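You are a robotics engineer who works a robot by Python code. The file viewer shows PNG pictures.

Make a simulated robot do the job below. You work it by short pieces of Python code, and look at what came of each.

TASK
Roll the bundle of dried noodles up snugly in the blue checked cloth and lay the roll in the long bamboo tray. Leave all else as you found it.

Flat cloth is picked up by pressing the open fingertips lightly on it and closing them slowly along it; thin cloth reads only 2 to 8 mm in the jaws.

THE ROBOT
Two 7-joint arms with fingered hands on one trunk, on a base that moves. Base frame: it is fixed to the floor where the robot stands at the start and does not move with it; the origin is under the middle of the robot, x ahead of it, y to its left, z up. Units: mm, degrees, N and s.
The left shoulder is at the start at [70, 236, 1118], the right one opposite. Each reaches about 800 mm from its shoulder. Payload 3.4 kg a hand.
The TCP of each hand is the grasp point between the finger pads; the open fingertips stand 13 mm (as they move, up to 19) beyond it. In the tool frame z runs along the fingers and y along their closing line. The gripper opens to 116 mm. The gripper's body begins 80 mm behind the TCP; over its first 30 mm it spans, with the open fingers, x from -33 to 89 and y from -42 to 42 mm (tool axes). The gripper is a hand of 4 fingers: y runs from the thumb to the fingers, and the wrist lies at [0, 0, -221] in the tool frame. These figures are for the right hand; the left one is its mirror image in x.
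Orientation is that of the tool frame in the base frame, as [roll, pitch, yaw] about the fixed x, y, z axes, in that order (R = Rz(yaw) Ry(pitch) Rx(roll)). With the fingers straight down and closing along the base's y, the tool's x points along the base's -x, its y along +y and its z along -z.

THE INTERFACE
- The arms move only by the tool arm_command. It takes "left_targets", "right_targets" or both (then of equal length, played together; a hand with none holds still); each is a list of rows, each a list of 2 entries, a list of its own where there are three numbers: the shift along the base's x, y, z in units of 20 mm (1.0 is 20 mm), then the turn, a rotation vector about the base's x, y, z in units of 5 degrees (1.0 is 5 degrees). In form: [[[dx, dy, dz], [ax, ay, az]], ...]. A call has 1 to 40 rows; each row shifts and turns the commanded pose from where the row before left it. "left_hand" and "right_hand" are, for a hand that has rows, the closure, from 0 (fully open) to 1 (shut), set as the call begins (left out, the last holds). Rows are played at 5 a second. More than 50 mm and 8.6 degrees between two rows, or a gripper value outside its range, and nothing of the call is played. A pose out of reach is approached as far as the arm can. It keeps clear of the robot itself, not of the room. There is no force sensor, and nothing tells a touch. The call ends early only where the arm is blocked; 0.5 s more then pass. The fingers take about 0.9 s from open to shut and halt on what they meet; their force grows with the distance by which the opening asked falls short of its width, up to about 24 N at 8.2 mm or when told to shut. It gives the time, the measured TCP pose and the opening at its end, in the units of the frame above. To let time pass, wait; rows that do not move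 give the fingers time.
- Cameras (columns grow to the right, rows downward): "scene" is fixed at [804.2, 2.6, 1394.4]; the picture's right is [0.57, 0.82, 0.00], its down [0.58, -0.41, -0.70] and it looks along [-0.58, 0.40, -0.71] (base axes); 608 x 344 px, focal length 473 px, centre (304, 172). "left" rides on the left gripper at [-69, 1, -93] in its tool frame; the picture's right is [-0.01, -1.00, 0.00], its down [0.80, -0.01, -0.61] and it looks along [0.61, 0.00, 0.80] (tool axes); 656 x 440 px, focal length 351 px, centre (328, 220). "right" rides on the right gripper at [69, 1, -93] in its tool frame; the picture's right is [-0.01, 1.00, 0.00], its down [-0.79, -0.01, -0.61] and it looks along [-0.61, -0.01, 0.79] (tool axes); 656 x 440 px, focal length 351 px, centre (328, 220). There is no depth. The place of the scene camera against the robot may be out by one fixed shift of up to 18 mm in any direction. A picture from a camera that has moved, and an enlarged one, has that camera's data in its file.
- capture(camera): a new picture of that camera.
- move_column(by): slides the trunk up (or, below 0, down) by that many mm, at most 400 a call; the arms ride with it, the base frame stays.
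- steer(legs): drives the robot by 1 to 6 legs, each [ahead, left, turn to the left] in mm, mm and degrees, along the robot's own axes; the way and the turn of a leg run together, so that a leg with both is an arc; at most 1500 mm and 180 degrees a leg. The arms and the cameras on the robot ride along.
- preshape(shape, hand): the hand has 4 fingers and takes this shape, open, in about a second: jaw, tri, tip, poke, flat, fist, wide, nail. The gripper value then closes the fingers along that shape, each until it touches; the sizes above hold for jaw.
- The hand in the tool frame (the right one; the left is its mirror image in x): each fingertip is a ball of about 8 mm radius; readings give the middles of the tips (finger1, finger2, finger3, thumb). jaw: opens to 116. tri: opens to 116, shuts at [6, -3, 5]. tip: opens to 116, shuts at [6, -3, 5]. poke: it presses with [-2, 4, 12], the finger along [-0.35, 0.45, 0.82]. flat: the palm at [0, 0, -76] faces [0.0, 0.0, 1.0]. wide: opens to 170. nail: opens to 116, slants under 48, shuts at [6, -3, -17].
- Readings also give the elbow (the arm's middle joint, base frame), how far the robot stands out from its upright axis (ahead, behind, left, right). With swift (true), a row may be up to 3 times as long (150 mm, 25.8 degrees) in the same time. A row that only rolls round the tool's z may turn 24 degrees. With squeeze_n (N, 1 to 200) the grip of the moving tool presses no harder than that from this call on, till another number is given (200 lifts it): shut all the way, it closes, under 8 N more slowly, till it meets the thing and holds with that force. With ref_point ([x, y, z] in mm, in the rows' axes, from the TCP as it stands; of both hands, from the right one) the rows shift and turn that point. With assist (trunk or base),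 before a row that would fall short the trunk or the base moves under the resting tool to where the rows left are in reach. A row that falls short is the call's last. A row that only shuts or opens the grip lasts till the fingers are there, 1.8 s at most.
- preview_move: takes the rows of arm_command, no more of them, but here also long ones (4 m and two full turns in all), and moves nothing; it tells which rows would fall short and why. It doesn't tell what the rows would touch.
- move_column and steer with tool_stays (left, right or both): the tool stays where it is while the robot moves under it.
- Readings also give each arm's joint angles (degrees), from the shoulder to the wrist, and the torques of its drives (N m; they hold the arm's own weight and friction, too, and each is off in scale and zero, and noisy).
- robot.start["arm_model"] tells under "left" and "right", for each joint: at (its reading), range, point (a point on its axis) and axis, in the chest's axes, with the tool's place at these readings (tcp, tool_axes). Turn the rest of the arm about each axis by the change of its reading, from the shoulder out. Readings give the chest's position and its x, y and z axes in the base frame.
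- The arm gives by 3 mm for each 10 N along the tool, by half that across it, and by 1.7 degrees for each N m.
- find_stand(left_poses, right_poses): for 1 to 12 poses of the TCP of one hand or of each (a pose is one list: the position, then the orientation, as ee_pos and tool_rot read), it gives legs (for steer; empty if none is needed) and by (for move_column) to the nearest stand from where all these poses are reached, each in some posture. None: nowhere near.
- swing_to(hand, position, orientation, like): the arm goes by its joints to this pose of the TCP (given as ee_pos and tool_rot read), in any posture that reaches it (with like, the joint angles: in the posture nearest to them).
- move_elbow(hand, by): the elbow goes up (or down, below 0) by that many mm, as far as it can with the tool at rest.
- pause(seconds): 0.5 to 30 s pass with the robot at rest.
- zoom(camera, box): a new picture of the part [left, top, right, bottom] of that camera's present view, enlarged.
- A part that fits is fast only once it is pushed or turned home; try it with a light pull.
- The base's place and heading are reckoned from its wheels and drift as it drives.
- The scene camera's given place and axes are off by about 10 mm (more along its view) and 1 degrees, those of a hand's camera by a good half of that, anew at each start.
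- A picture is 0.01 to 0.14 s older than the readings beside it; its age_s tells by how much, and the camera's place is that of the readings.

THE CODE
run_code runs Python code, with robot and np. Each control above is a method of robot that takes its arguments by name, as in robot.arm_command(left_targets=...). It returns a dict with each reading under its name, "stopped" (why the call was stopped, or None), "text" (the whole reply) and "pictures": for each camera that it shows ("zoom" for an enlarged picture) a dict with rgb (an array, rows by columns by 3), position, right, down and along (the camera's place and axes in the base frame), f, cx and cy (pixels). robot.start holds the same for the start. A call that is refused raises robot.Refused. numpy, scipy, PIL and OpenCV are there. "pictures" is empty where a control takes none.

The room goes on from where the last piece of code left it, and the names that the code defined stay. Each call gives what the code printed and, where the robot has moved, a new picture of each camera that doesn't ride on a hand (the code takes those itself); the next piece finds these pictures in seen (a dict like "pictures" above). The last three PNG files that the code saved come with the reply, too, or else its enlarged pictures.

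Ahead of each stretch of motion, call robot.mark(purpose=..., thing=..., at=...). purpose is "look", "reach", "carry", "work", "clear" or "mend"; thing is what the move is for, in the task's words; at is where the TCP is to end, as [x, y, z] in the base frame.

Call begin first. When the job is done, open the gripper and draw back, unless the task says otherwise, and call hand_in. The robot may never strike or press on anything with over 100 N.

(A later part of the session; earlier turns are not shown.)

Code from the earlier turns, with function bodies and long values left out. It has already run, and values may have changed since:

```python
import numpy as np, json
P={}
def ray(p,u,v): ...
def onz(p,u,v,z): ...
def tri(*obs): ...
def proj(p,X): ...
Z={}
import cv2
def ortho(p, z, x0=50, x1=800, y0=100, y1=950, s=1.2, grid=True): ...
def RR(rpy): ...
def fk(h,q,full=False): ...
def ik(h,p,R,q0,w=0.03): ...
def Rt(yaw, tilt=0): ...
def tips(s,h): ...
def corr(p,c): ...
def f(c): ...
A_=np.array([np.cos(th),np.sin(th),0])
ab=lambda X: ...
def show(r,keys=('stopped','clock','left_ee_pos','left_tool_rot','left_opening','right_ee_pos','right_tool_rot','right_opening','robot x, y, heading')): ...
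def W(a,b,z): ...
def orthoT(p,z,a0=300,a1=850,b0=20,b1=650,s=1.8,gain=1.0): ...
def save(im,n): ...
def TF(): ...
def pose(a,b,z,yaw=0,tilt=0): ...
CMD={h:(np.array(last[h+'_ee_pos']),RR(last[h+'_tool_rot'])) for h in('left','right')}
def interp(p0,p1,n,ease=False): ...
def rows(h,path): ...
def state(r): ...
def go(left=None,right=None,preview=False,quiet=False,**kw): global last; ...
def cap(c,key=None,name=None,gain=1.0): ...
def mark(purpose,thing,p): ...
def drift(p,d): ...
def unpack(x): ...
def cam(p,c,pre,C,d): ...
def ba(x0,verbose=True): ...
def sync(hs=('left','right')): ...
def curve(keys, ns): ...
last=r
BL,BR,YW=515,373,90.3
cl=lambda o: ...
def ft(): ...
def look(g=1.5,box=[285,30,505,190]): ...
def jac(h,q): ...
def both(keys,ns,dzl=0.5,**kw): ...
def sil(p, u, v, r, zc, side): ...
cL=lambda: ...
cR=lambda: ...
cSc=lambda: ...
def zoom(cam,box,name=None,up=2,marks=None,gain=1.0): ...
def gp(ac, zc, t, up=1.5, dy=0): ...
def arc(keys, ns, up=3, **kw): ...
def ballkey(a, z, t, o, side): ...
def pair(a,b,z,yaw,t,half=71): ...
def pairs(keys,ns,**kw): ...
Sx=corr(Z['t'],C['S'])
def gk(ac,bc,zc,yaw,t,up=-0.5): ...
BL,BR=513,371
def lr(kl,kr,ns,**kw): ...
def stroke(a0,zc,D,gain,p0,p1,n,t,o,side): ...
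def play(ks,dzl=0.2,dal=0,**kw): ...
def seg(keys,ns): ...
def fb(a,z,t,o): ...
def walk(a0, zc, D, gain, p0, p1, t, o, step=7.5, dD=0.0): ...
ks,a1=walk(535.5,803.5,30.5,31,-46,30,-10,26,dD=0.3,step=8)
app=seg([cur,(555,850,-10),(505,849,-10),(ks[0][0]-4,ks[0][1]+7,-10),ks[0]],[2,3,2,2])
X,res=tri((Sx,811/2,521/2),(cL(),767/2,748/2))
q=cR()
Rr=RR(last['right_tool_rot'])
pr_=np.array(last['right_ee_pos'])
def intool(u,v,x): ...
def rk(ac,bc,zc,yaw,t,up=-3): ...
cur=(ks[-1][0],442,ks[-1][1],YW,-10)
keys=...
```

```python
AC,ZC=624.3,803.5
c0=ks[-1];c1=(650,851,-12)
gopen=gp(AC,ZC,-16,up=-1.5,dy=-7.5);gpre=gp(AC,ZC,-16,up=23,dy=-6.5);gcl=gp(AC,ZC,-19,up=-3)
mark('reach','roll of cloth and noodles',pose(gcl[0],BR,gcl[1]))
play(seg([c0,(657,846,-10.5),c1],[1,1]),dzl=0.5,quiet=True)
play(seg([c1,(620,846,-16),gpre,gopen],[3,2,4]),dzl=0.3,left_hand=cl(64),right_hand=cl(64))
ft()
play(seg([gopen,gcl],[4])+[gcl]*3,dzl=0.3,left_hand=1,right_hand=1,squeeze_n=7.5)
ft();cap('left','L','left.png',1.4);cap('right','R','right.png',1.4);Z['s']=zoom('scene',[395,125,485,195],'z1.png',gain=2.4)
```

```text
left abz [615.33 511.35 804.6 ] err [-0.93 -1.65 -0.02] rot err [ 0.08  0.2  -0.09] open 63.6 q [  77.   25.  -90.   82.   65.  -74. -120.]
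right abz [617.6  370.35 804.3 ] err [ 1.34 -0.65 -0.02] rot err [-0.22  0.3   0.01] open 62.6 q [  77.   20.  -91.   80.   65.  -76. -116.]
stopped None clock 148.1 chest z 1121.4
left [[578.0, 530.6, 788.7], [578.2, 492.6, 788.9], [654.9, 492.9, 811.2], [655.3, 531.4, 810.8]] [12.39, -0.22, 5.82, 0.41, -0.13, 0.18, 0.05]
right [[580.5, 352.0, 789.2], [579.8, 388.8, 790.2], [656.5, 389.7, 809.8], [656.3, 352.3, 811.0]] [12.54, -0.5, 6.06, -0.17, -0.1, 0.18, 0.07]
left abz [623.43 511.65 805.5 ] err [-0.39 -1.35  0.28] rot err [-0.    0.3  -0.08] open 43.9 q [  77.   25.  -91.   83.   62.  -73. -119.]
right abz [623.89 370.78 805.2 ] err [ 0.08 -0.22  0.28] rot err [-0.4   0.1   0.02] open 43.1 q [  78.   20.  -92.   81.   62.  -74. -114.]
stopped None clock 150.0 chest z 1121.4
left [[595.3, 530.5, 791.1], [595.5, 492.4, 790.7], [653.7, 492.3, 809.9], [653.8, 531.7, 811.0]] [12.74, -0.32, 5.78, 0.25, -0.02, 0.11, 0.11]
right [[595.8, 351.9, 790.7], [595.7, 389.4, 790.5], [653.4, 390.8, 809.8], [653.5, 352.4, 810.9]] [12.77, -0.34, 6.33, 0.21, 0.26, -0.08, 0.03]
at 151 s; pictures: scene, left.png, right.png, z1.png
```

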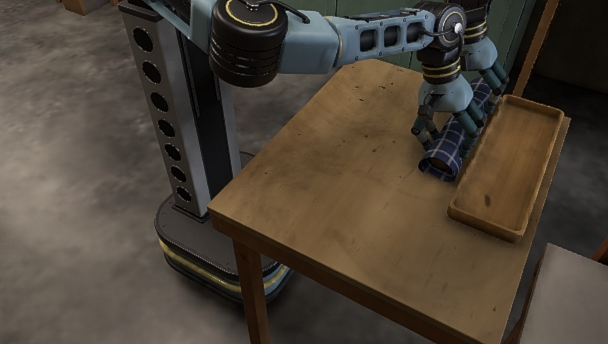

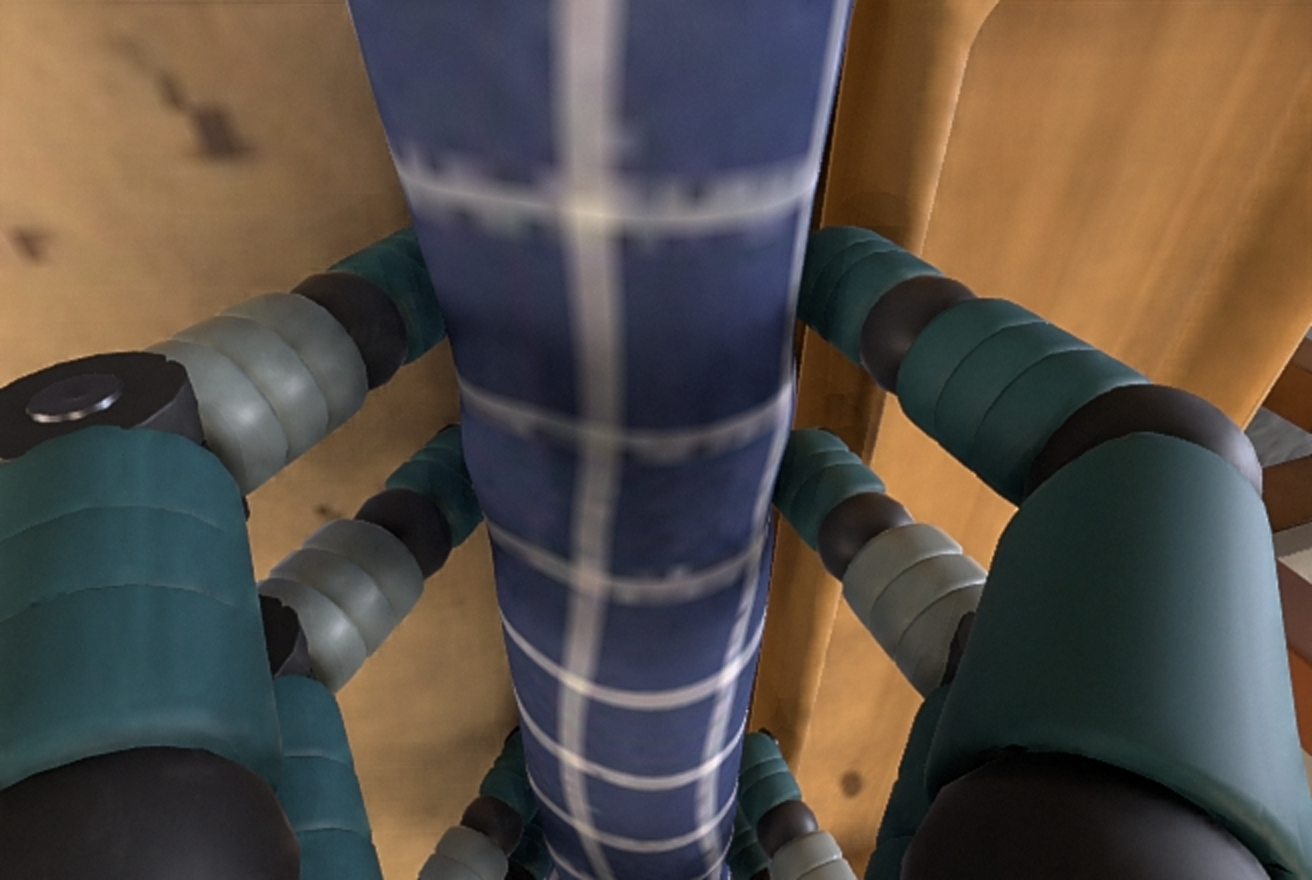

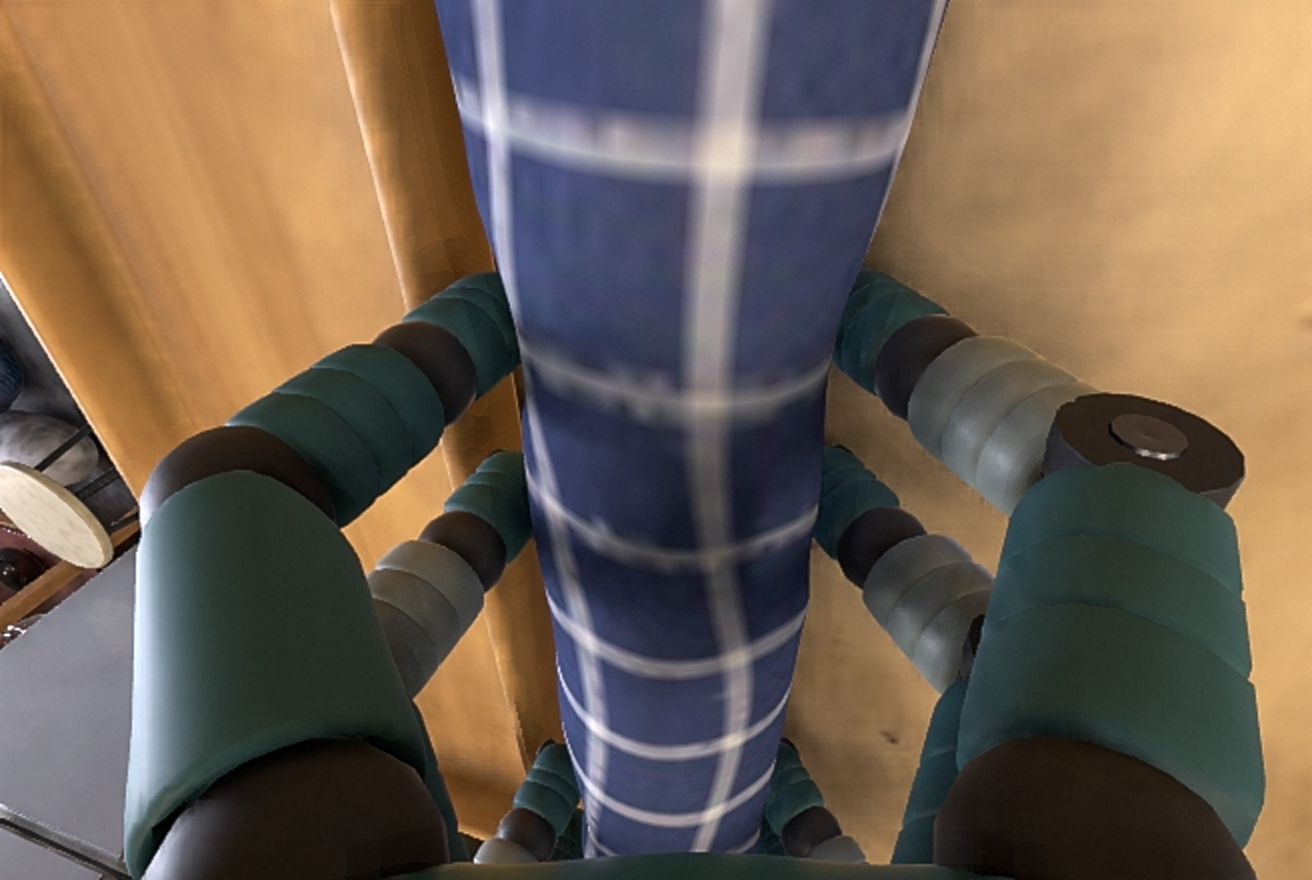

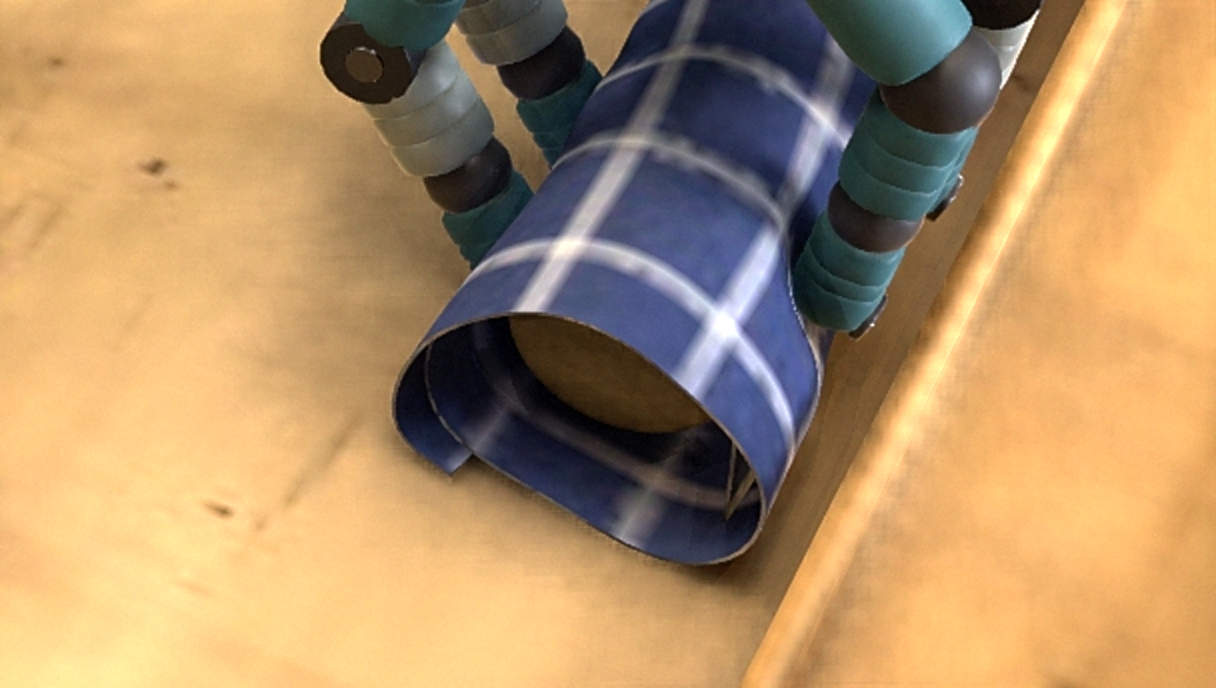

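```python
k0=rk(AC,442,ZC,YW,-19);k1=rk(AC,441,826,YW,-19)
mark('carry','roll of cloth and noodles',pair(*rk(731,409,809,91,-18))[1])
pairs([k0,rk(AC,442,810,YW,-19),k1],[2,2])
ft();cap('left','L','left.png',1.4);Z['s']=zoom('scene',[395,115,485,185],'z1.png',gain=2.4)
```

```text
left abz [623.17 512.3  826.5 ] err [-0.27  0.31 -0.92] rot err [-0.2 -0.   0.1] open 43.5 q [  79.   26.  -90.   85.   64.  -75. -118.]
right abz [626.05 368.97 827.2 ] err [ 1.87 -1.03 -0.22] rot err [-0.6  0.3  0.2] open 42.1 q [  79.   21.  -90.   82.   63.  -77. -115.]
stopped None clock 152.5 chest z 1120.7
left [[596.1, 531.4, 811.6], [595.0, 493.3, 812.4], [653.5, 493.0, 831.1], [653.4, 532.4, 832.1]] [13.54, -0.91, 6.71, 1.28, 0.06, 0.44, 0.03]
right [[599.6, 349.7, 813.6], [598.4, 387.6, 813.0], [655.5, 389.1, 831.7], [653.6, 350.2, 832.5]] [15.39, -0.6, 7.99, 0.31, -0.24, 0.72, 0.06]
at 154 s; pictures: scene, left.png, z1.png
```

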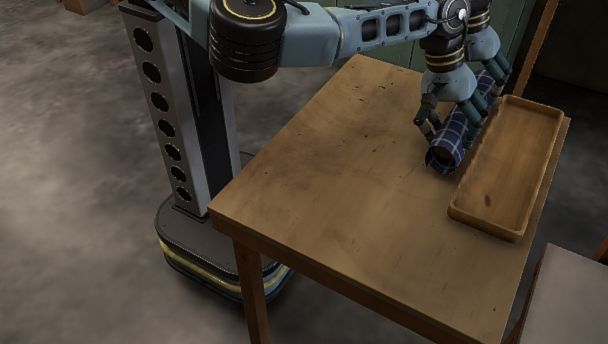

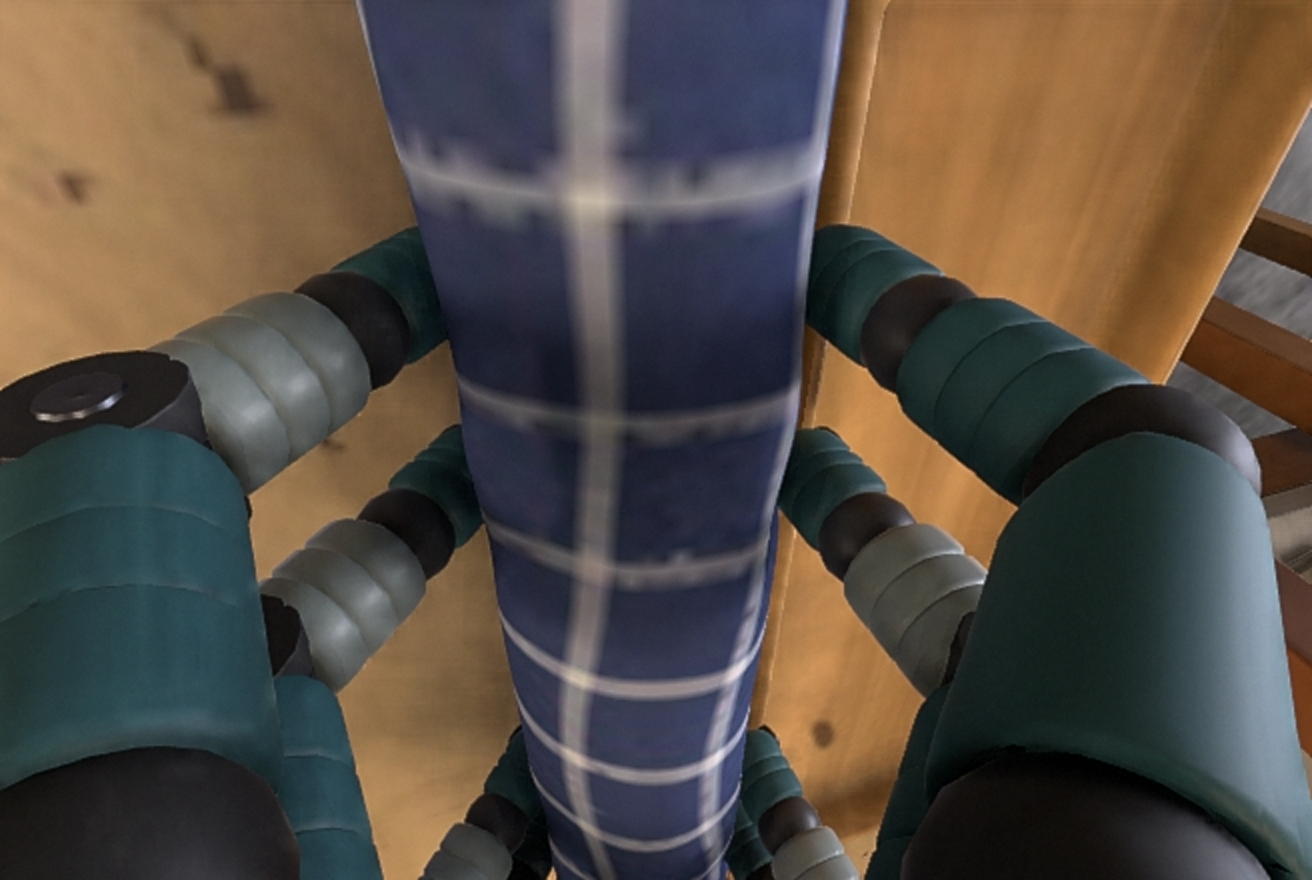

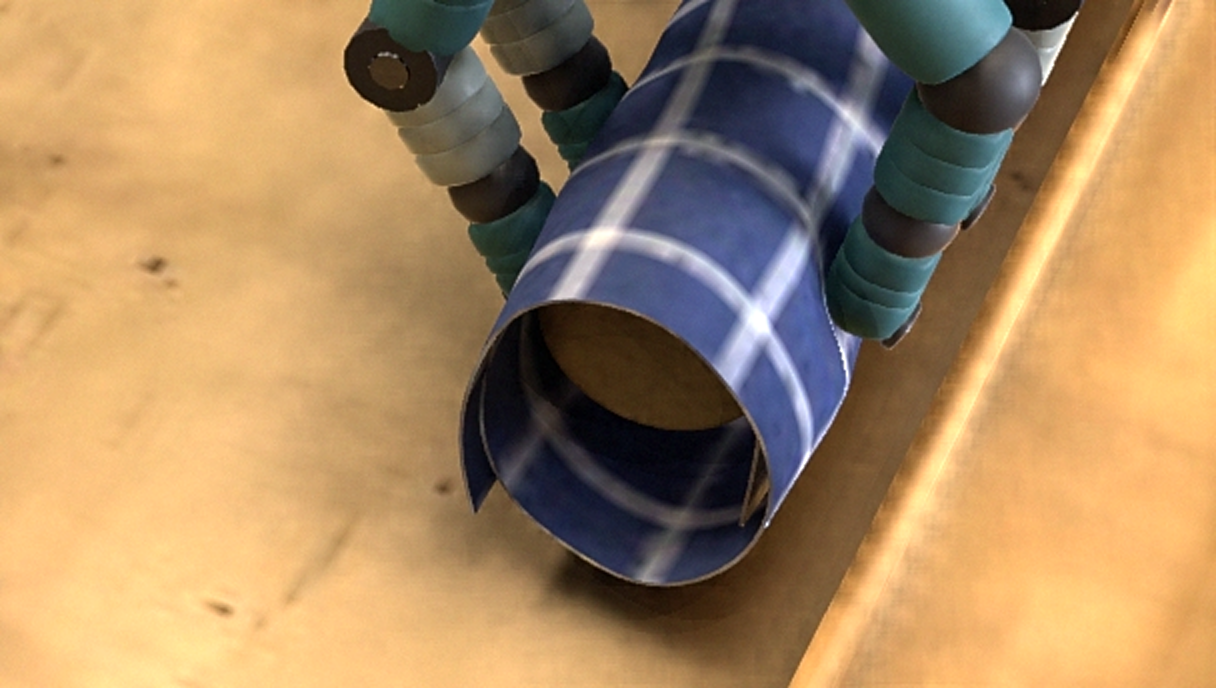

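```python
kf=rk(731,408.5,809.3,91,-18)
keys=[k1,rk(640,436,854,YW,-19),rk(705,417,858,90.8,-21),rk(740,409,834,91,-24),rk(737,408.5,818,91,-21),kf]
pairs(keys,[3,4,4,3,3],preview=True)
pairs(keys,[3,4,4,3,3])
ft();cap('left','L','left.png',1.4);cap('right','R','right.png',1.4);Z['s']=zoom('scene',[440,130,560,230],'z1.png',gain=2.2)
```

```text
every row is in reach
left fingertips at the last pose, as now bent (base frame): [[446.0, 736.0, 797.0], [461.0, 701.0, 796.0], [514.0, 725.0, 815.0], [498.0, 760.0, 815.0]]
right fingertips at the last pose, as now bent (base frame): [[520.0, 573.0, 797.0], [505.0, 607.0, 797.0], [556.0, 631.0, 815.0], [570.0, 596.0, 816.0]]
left abz [734.35 479.11 813.5 ] err [ 5.06 -0.37  2.77] rot err [ 0.42 -1.29 -0.  ] open 44.0 q [  79.  -13.  -82.   12.   68.  -65. -152.]
right abz [733.01 335.33 811.1 ] err [ 1.23 -2.18  0.37] rot err [-0.09 -0.3   0.  ] open 42.0 q [  79.    4.  -86.   36.   70.  -67. -145.]
stopped None clock 159.9 chest z 1118.5
left [[707.2, 498.0, 798.6], [706.6, 459.7, 799.2], [764.0, 461.2, 817.5], [764.4, 499.5, 819.5]] [13.2, -1.89, 1.48, 0.63, 0.48, 0.1, 0.16]
right [[706.7, 315.9, 797.6], [705.1, 353.8, 797.2], [762.4, 355.6, 815.5], [760.8, 316.7, 816.0]] [15.07, -2.18, 4.18, 0.53, 0.4, 0.32, -0.17]
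at 160 s; pictures: scene, left.png, right.png, z1.png
```

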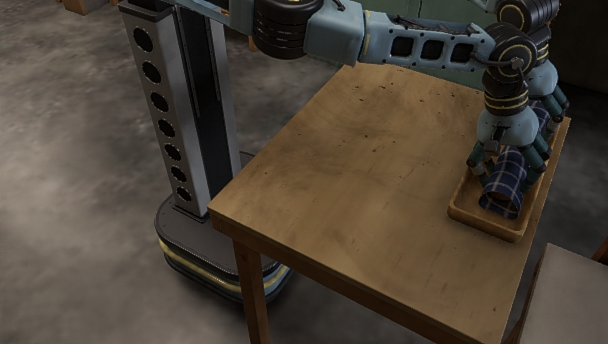

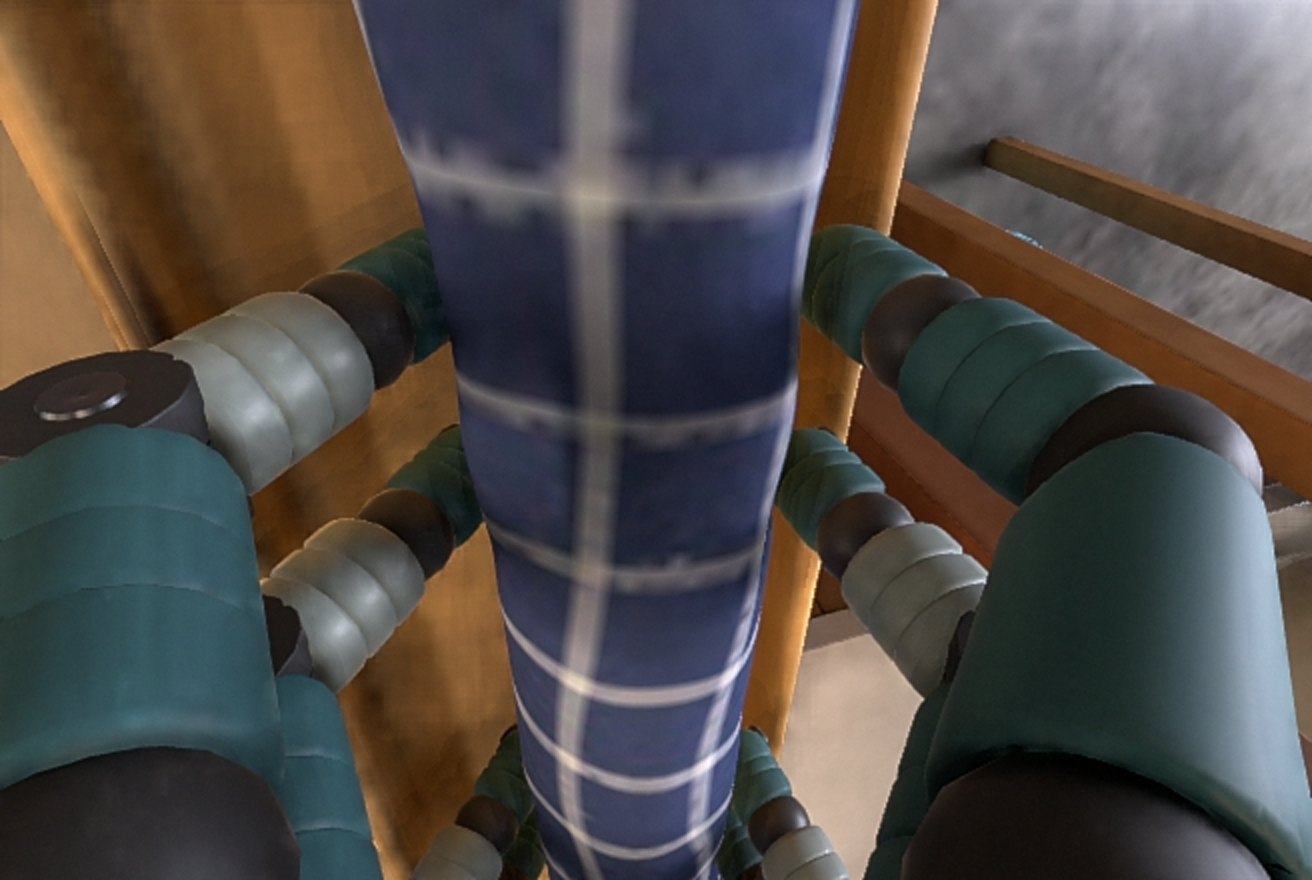

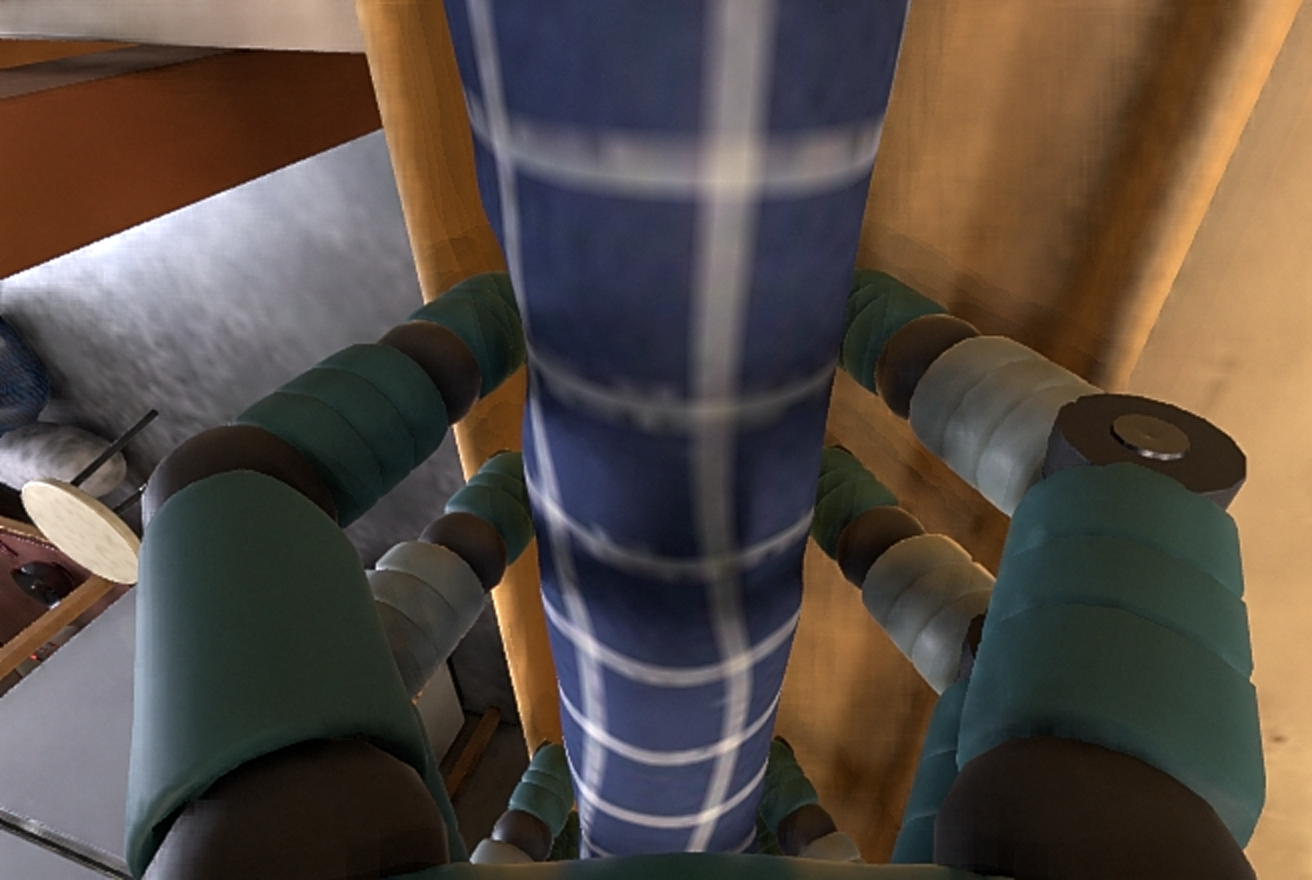

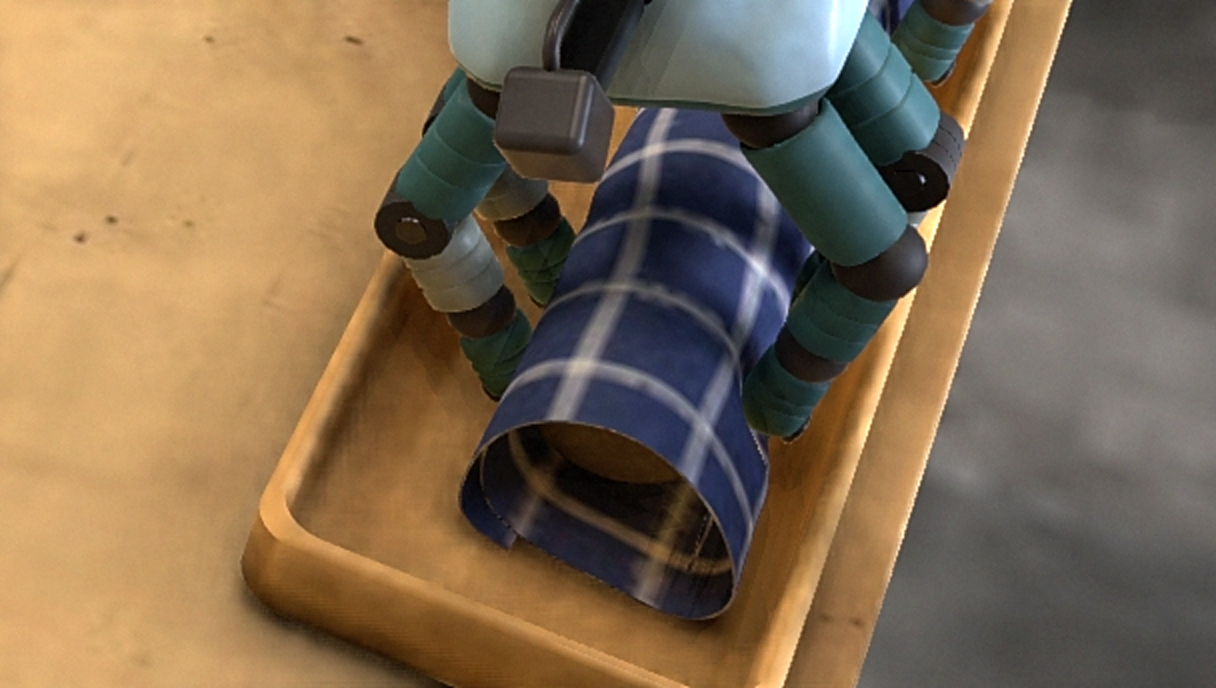

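```python
mark('clear','roll of cloth and noodles',pose(560,330,930))
def meas(h): return (np.array(last[h+'_ee_pos']),RR(last[h+'_tool_rot']))
ml,mr=meas('left'),meas('right')
ml=(ml[0]-A_*1.0,ml[1])
go([ml],[mr],quiet=True)
go([ml]*2,[mr]*2,left_hand=cl(57),right_hand=cl(57))
def along(p,d): return (p[0]-p[1][:,2]*d,p[1])
pl=[along(ml,d) for d in (6,16,32,54)];pr=[along(mr,d) for d in (6,16,32,54)]
pl+=interp(pl[-1],pose(590,560,915,YW,-15),7,True);pr+=interp(pr[-1],pose(560,300,915,YW,-15),7,True)
go(pl,pr)
cap('left','L','left.png',1.4);cap('right','R','right.png',1.4);Z['s']=zoom('scene',[410,80,600,250],'z1.png',gain=2.0)
```

```text
left abz [737.16 477.79 814.5 ] err [ 3.8  -1.33  1.  ] rot err [ 0.11 -0.8  -0.01] open 57.5 q [  79.  -11.  -83.   16.   68.  -64. -151.]
right abz [731.97 335.45 811.4 ] err [-1.04  0.12  0.3 ] rot err [-0.3   0.09  0.1 ] open 57.5 q [  79.    5.  -86.   37.   70.  -68. -144.]
stopped None clock 163.1 chest z 1118.5
left abz [590.04 560.51 917.2 ] err [0.04 0.51 2.2 ] rot err [-0.12 -1.1   0.11] open 57.5 q [  86.   38.  -83.   98.   74.  -86. -121.]
right abz [558.86 301.46 916.  ] err [-1.14  1.46  1.  ] rot err [-0.42  0.3   0.11] open 57.6 q [  87.   40.  -85.  106.   75.  -88. -114.]
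stopped None clock 166.5 chest z 1120.3
at 166 s; pictures: scene, left.png, right.png, z1.png
```

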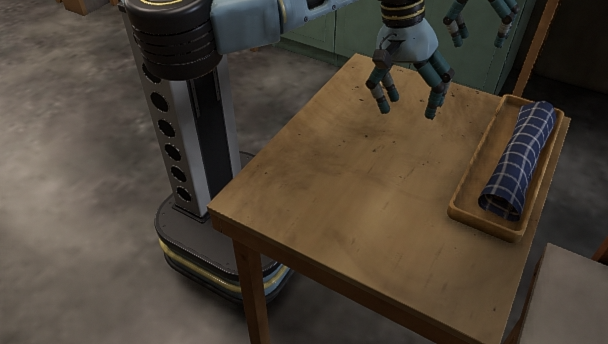

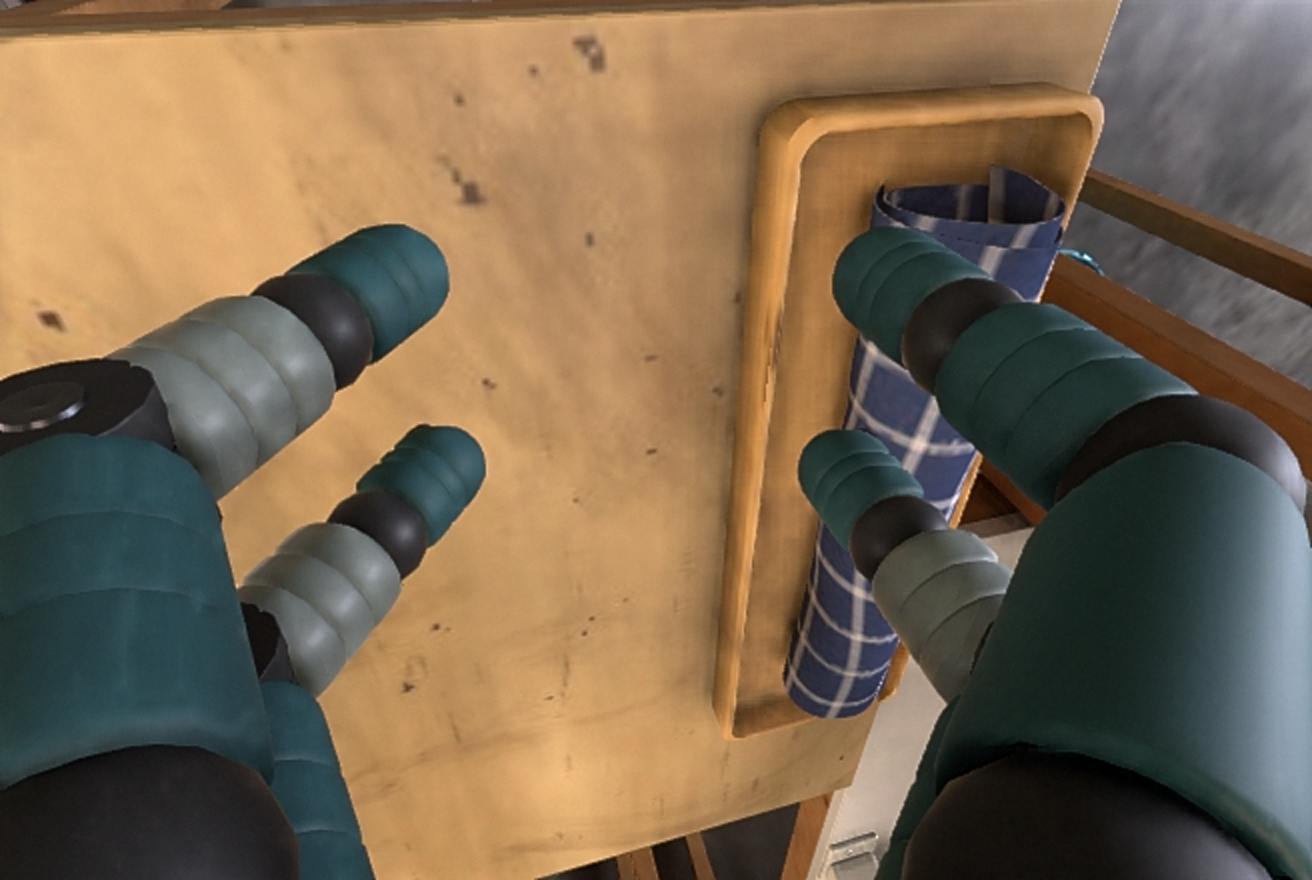

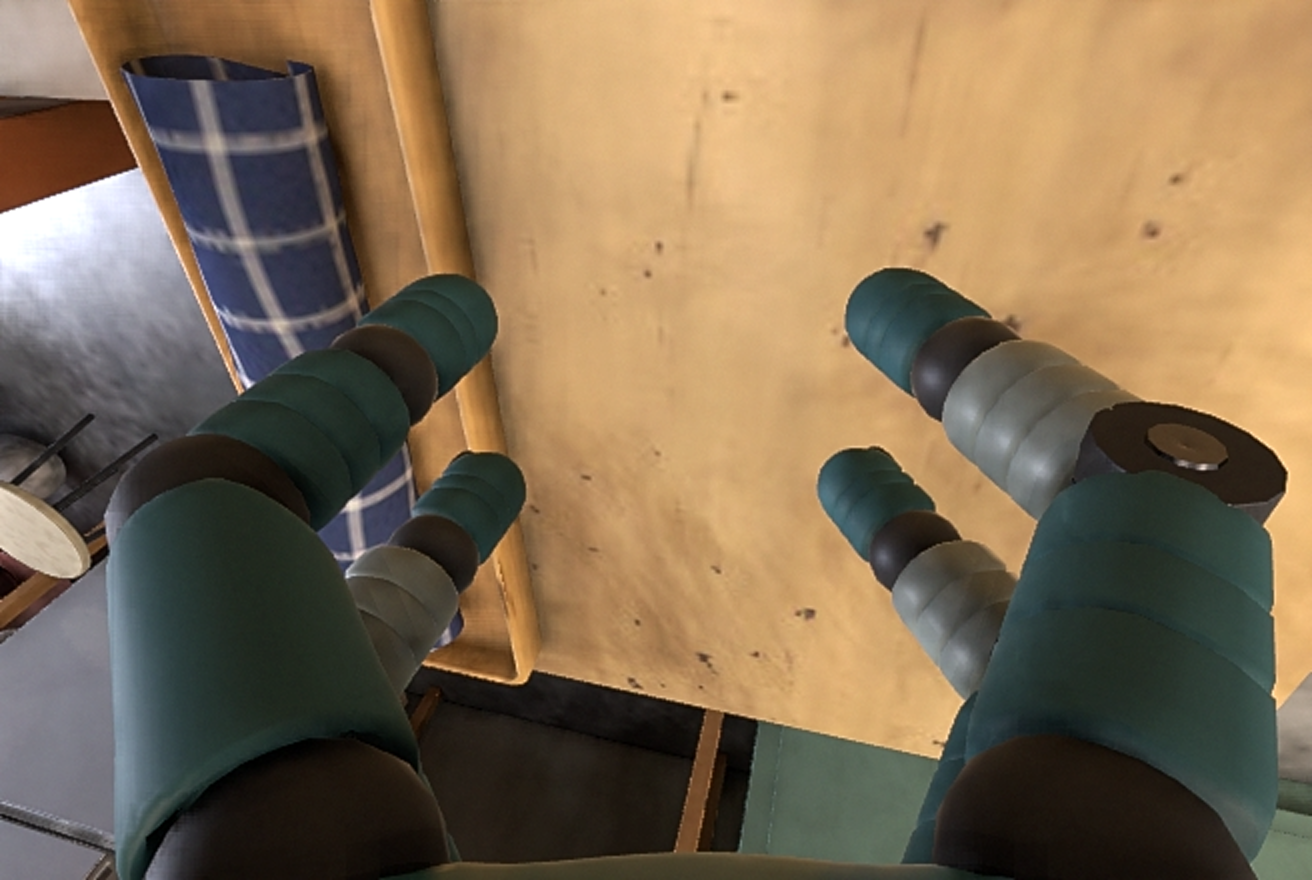

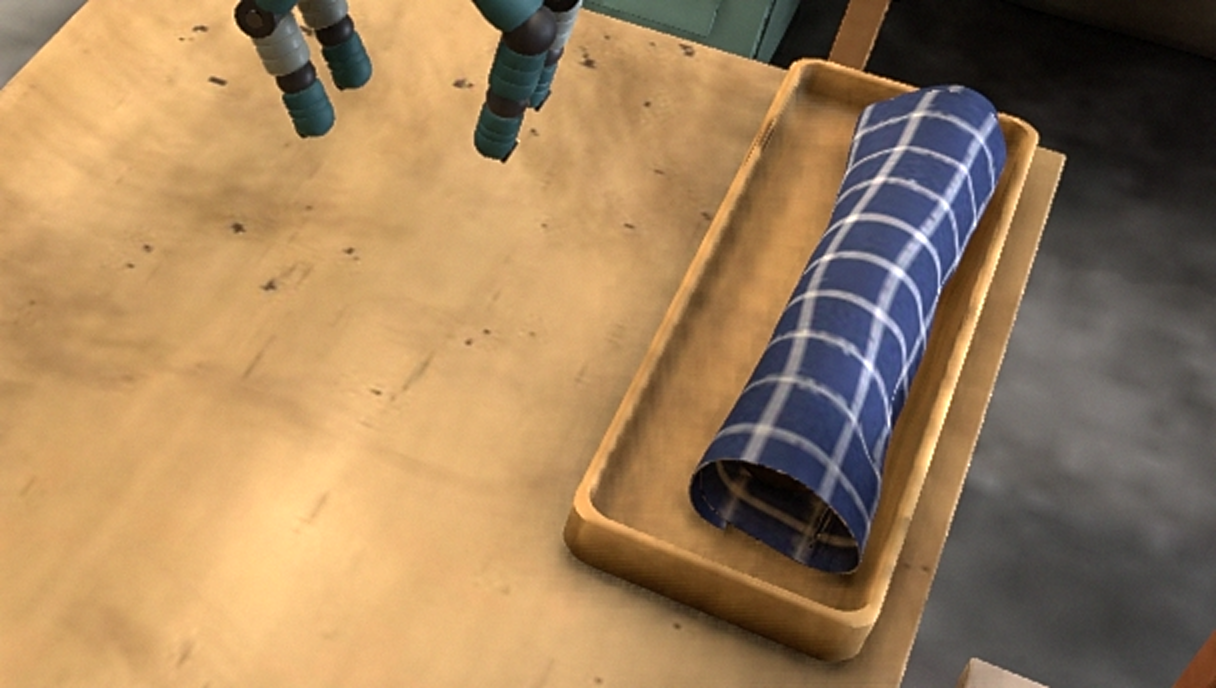

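```python
before=robot.capture(camera='scene')['pictures']['scene']['rgb'].astype(float)
mark('clear','roll of cloth and noodles',pose(520,290,930))
go(interp(CMD['left'],pose(545,570,930,YW,-15),4,True),interp(CMD['right'],pose(520,290,930,YW,-15),4,True),left_hand=0,right_hand=0,squeeze_n=200)
robot.pause(seconds=2)
now=robot.capture(camera='scene')['pictures']['scene']['rgb'].astype(float)
def shift(a,b,box):
    l,t,r_,bt=box;ga=a[t:bt,l:r_].mean(2);gb=b[t:bt,l:r_].mean(2)
    return np.round(cv2.phaseCorrelate(ga,gb,cv2.createHanningWindow(ga.shape[::-1],cv2.CV_64F))[0],2)
print('roll shift px',shift(before,now,(475,95,565,225)),'tray corner vs start',shift(P['scene']['rgb'].astype(float),now,(435,205,475,240)),shift(P['scene']['rgb'].astype(float),now,(495,226,535,250)))
Z['s']=zoom('scene',[440,85,590,250],'z1.png',gain=2.0)
save(orthoT(cSc(),809,a0=630,a1=820,b0=200,b1=620,s=3,gain=1.8),'o1.png')
Z['s2']=zoom('scene',[470,180,535,228],'z2.png',gain=3.5)
```

```text
left abz [546.5  569.96 933.9 ] err [ 1.5  -0.04  3.9 ] rot err [-0.12 -1.2   0.11] open 115.5 q [  87.   44.  -82.  110.   75.  -89. -116.]
right abz [520.9  289.39 930.5 ] err [ 0.9  -0.61  0.5 ] rot err [-0.52  0.2   0.21] open 115.9 q [  88.   45.  -83.  116.   76.  -91. -109.]
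stopped None clock 167.8 chest z 1120.3
roll shift px [-0.01  0.48] tray corner vs start [-0.11 -0.18] [-0.3   0.01]
at 170 s; pictures: scene, z1.png, o1.png, z2.png
```

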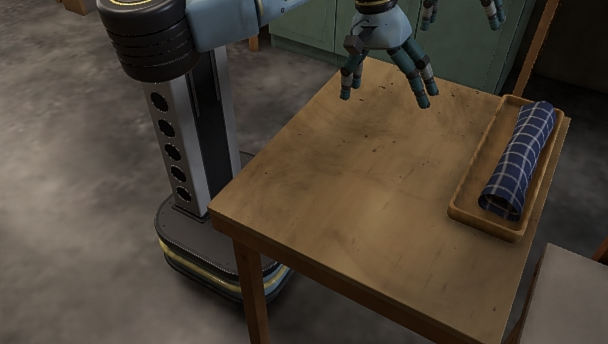

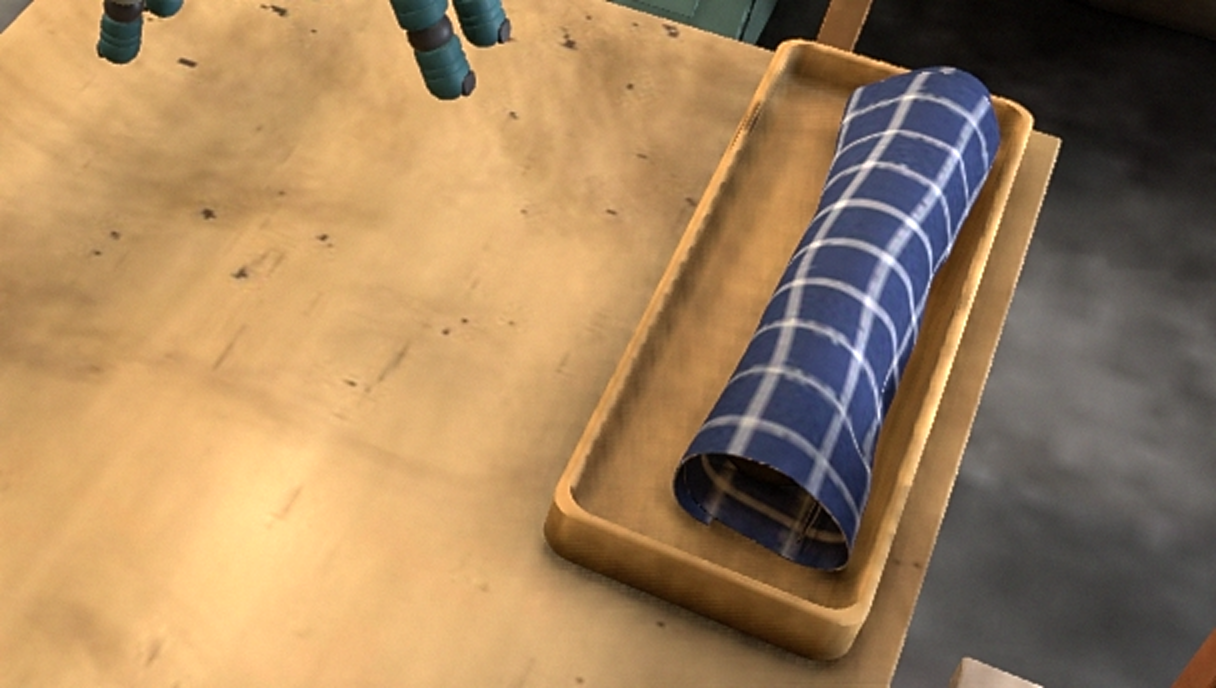

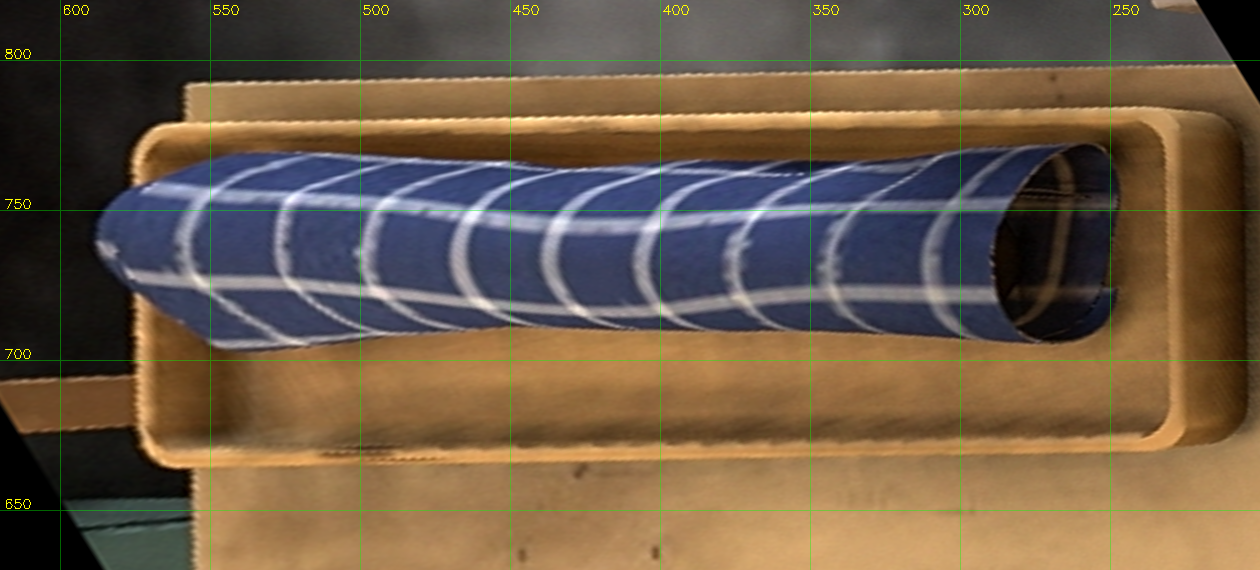

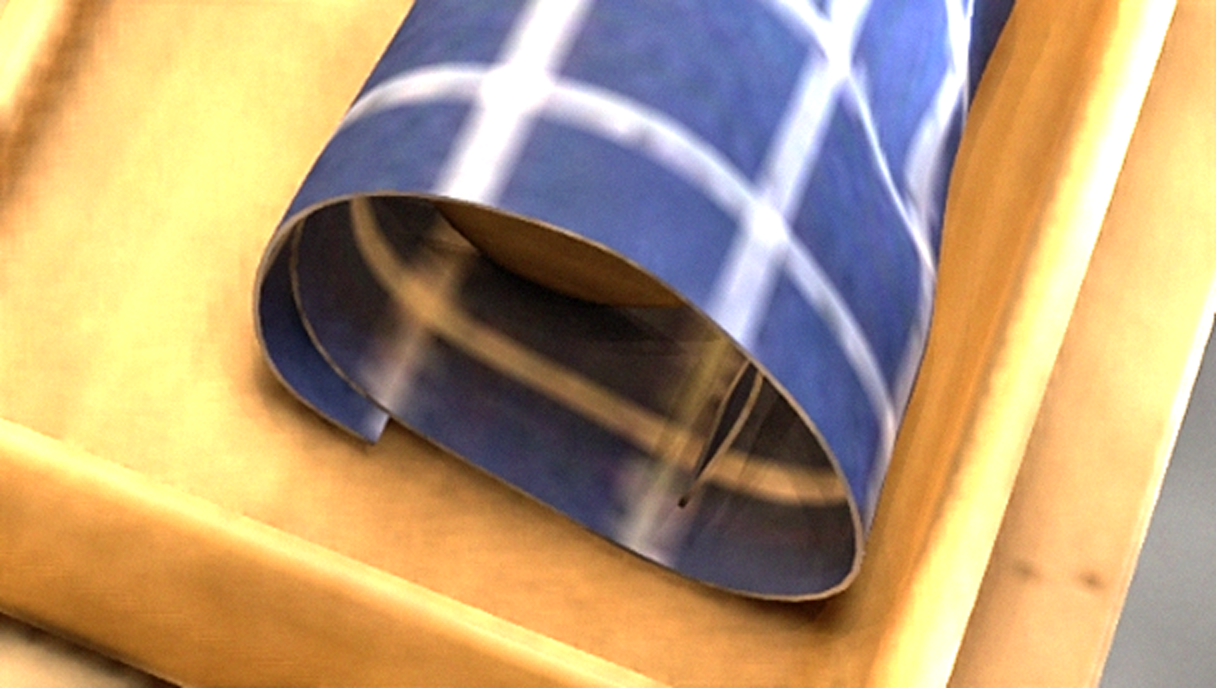

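Request:
hand_in()

```text
Handed in.
```

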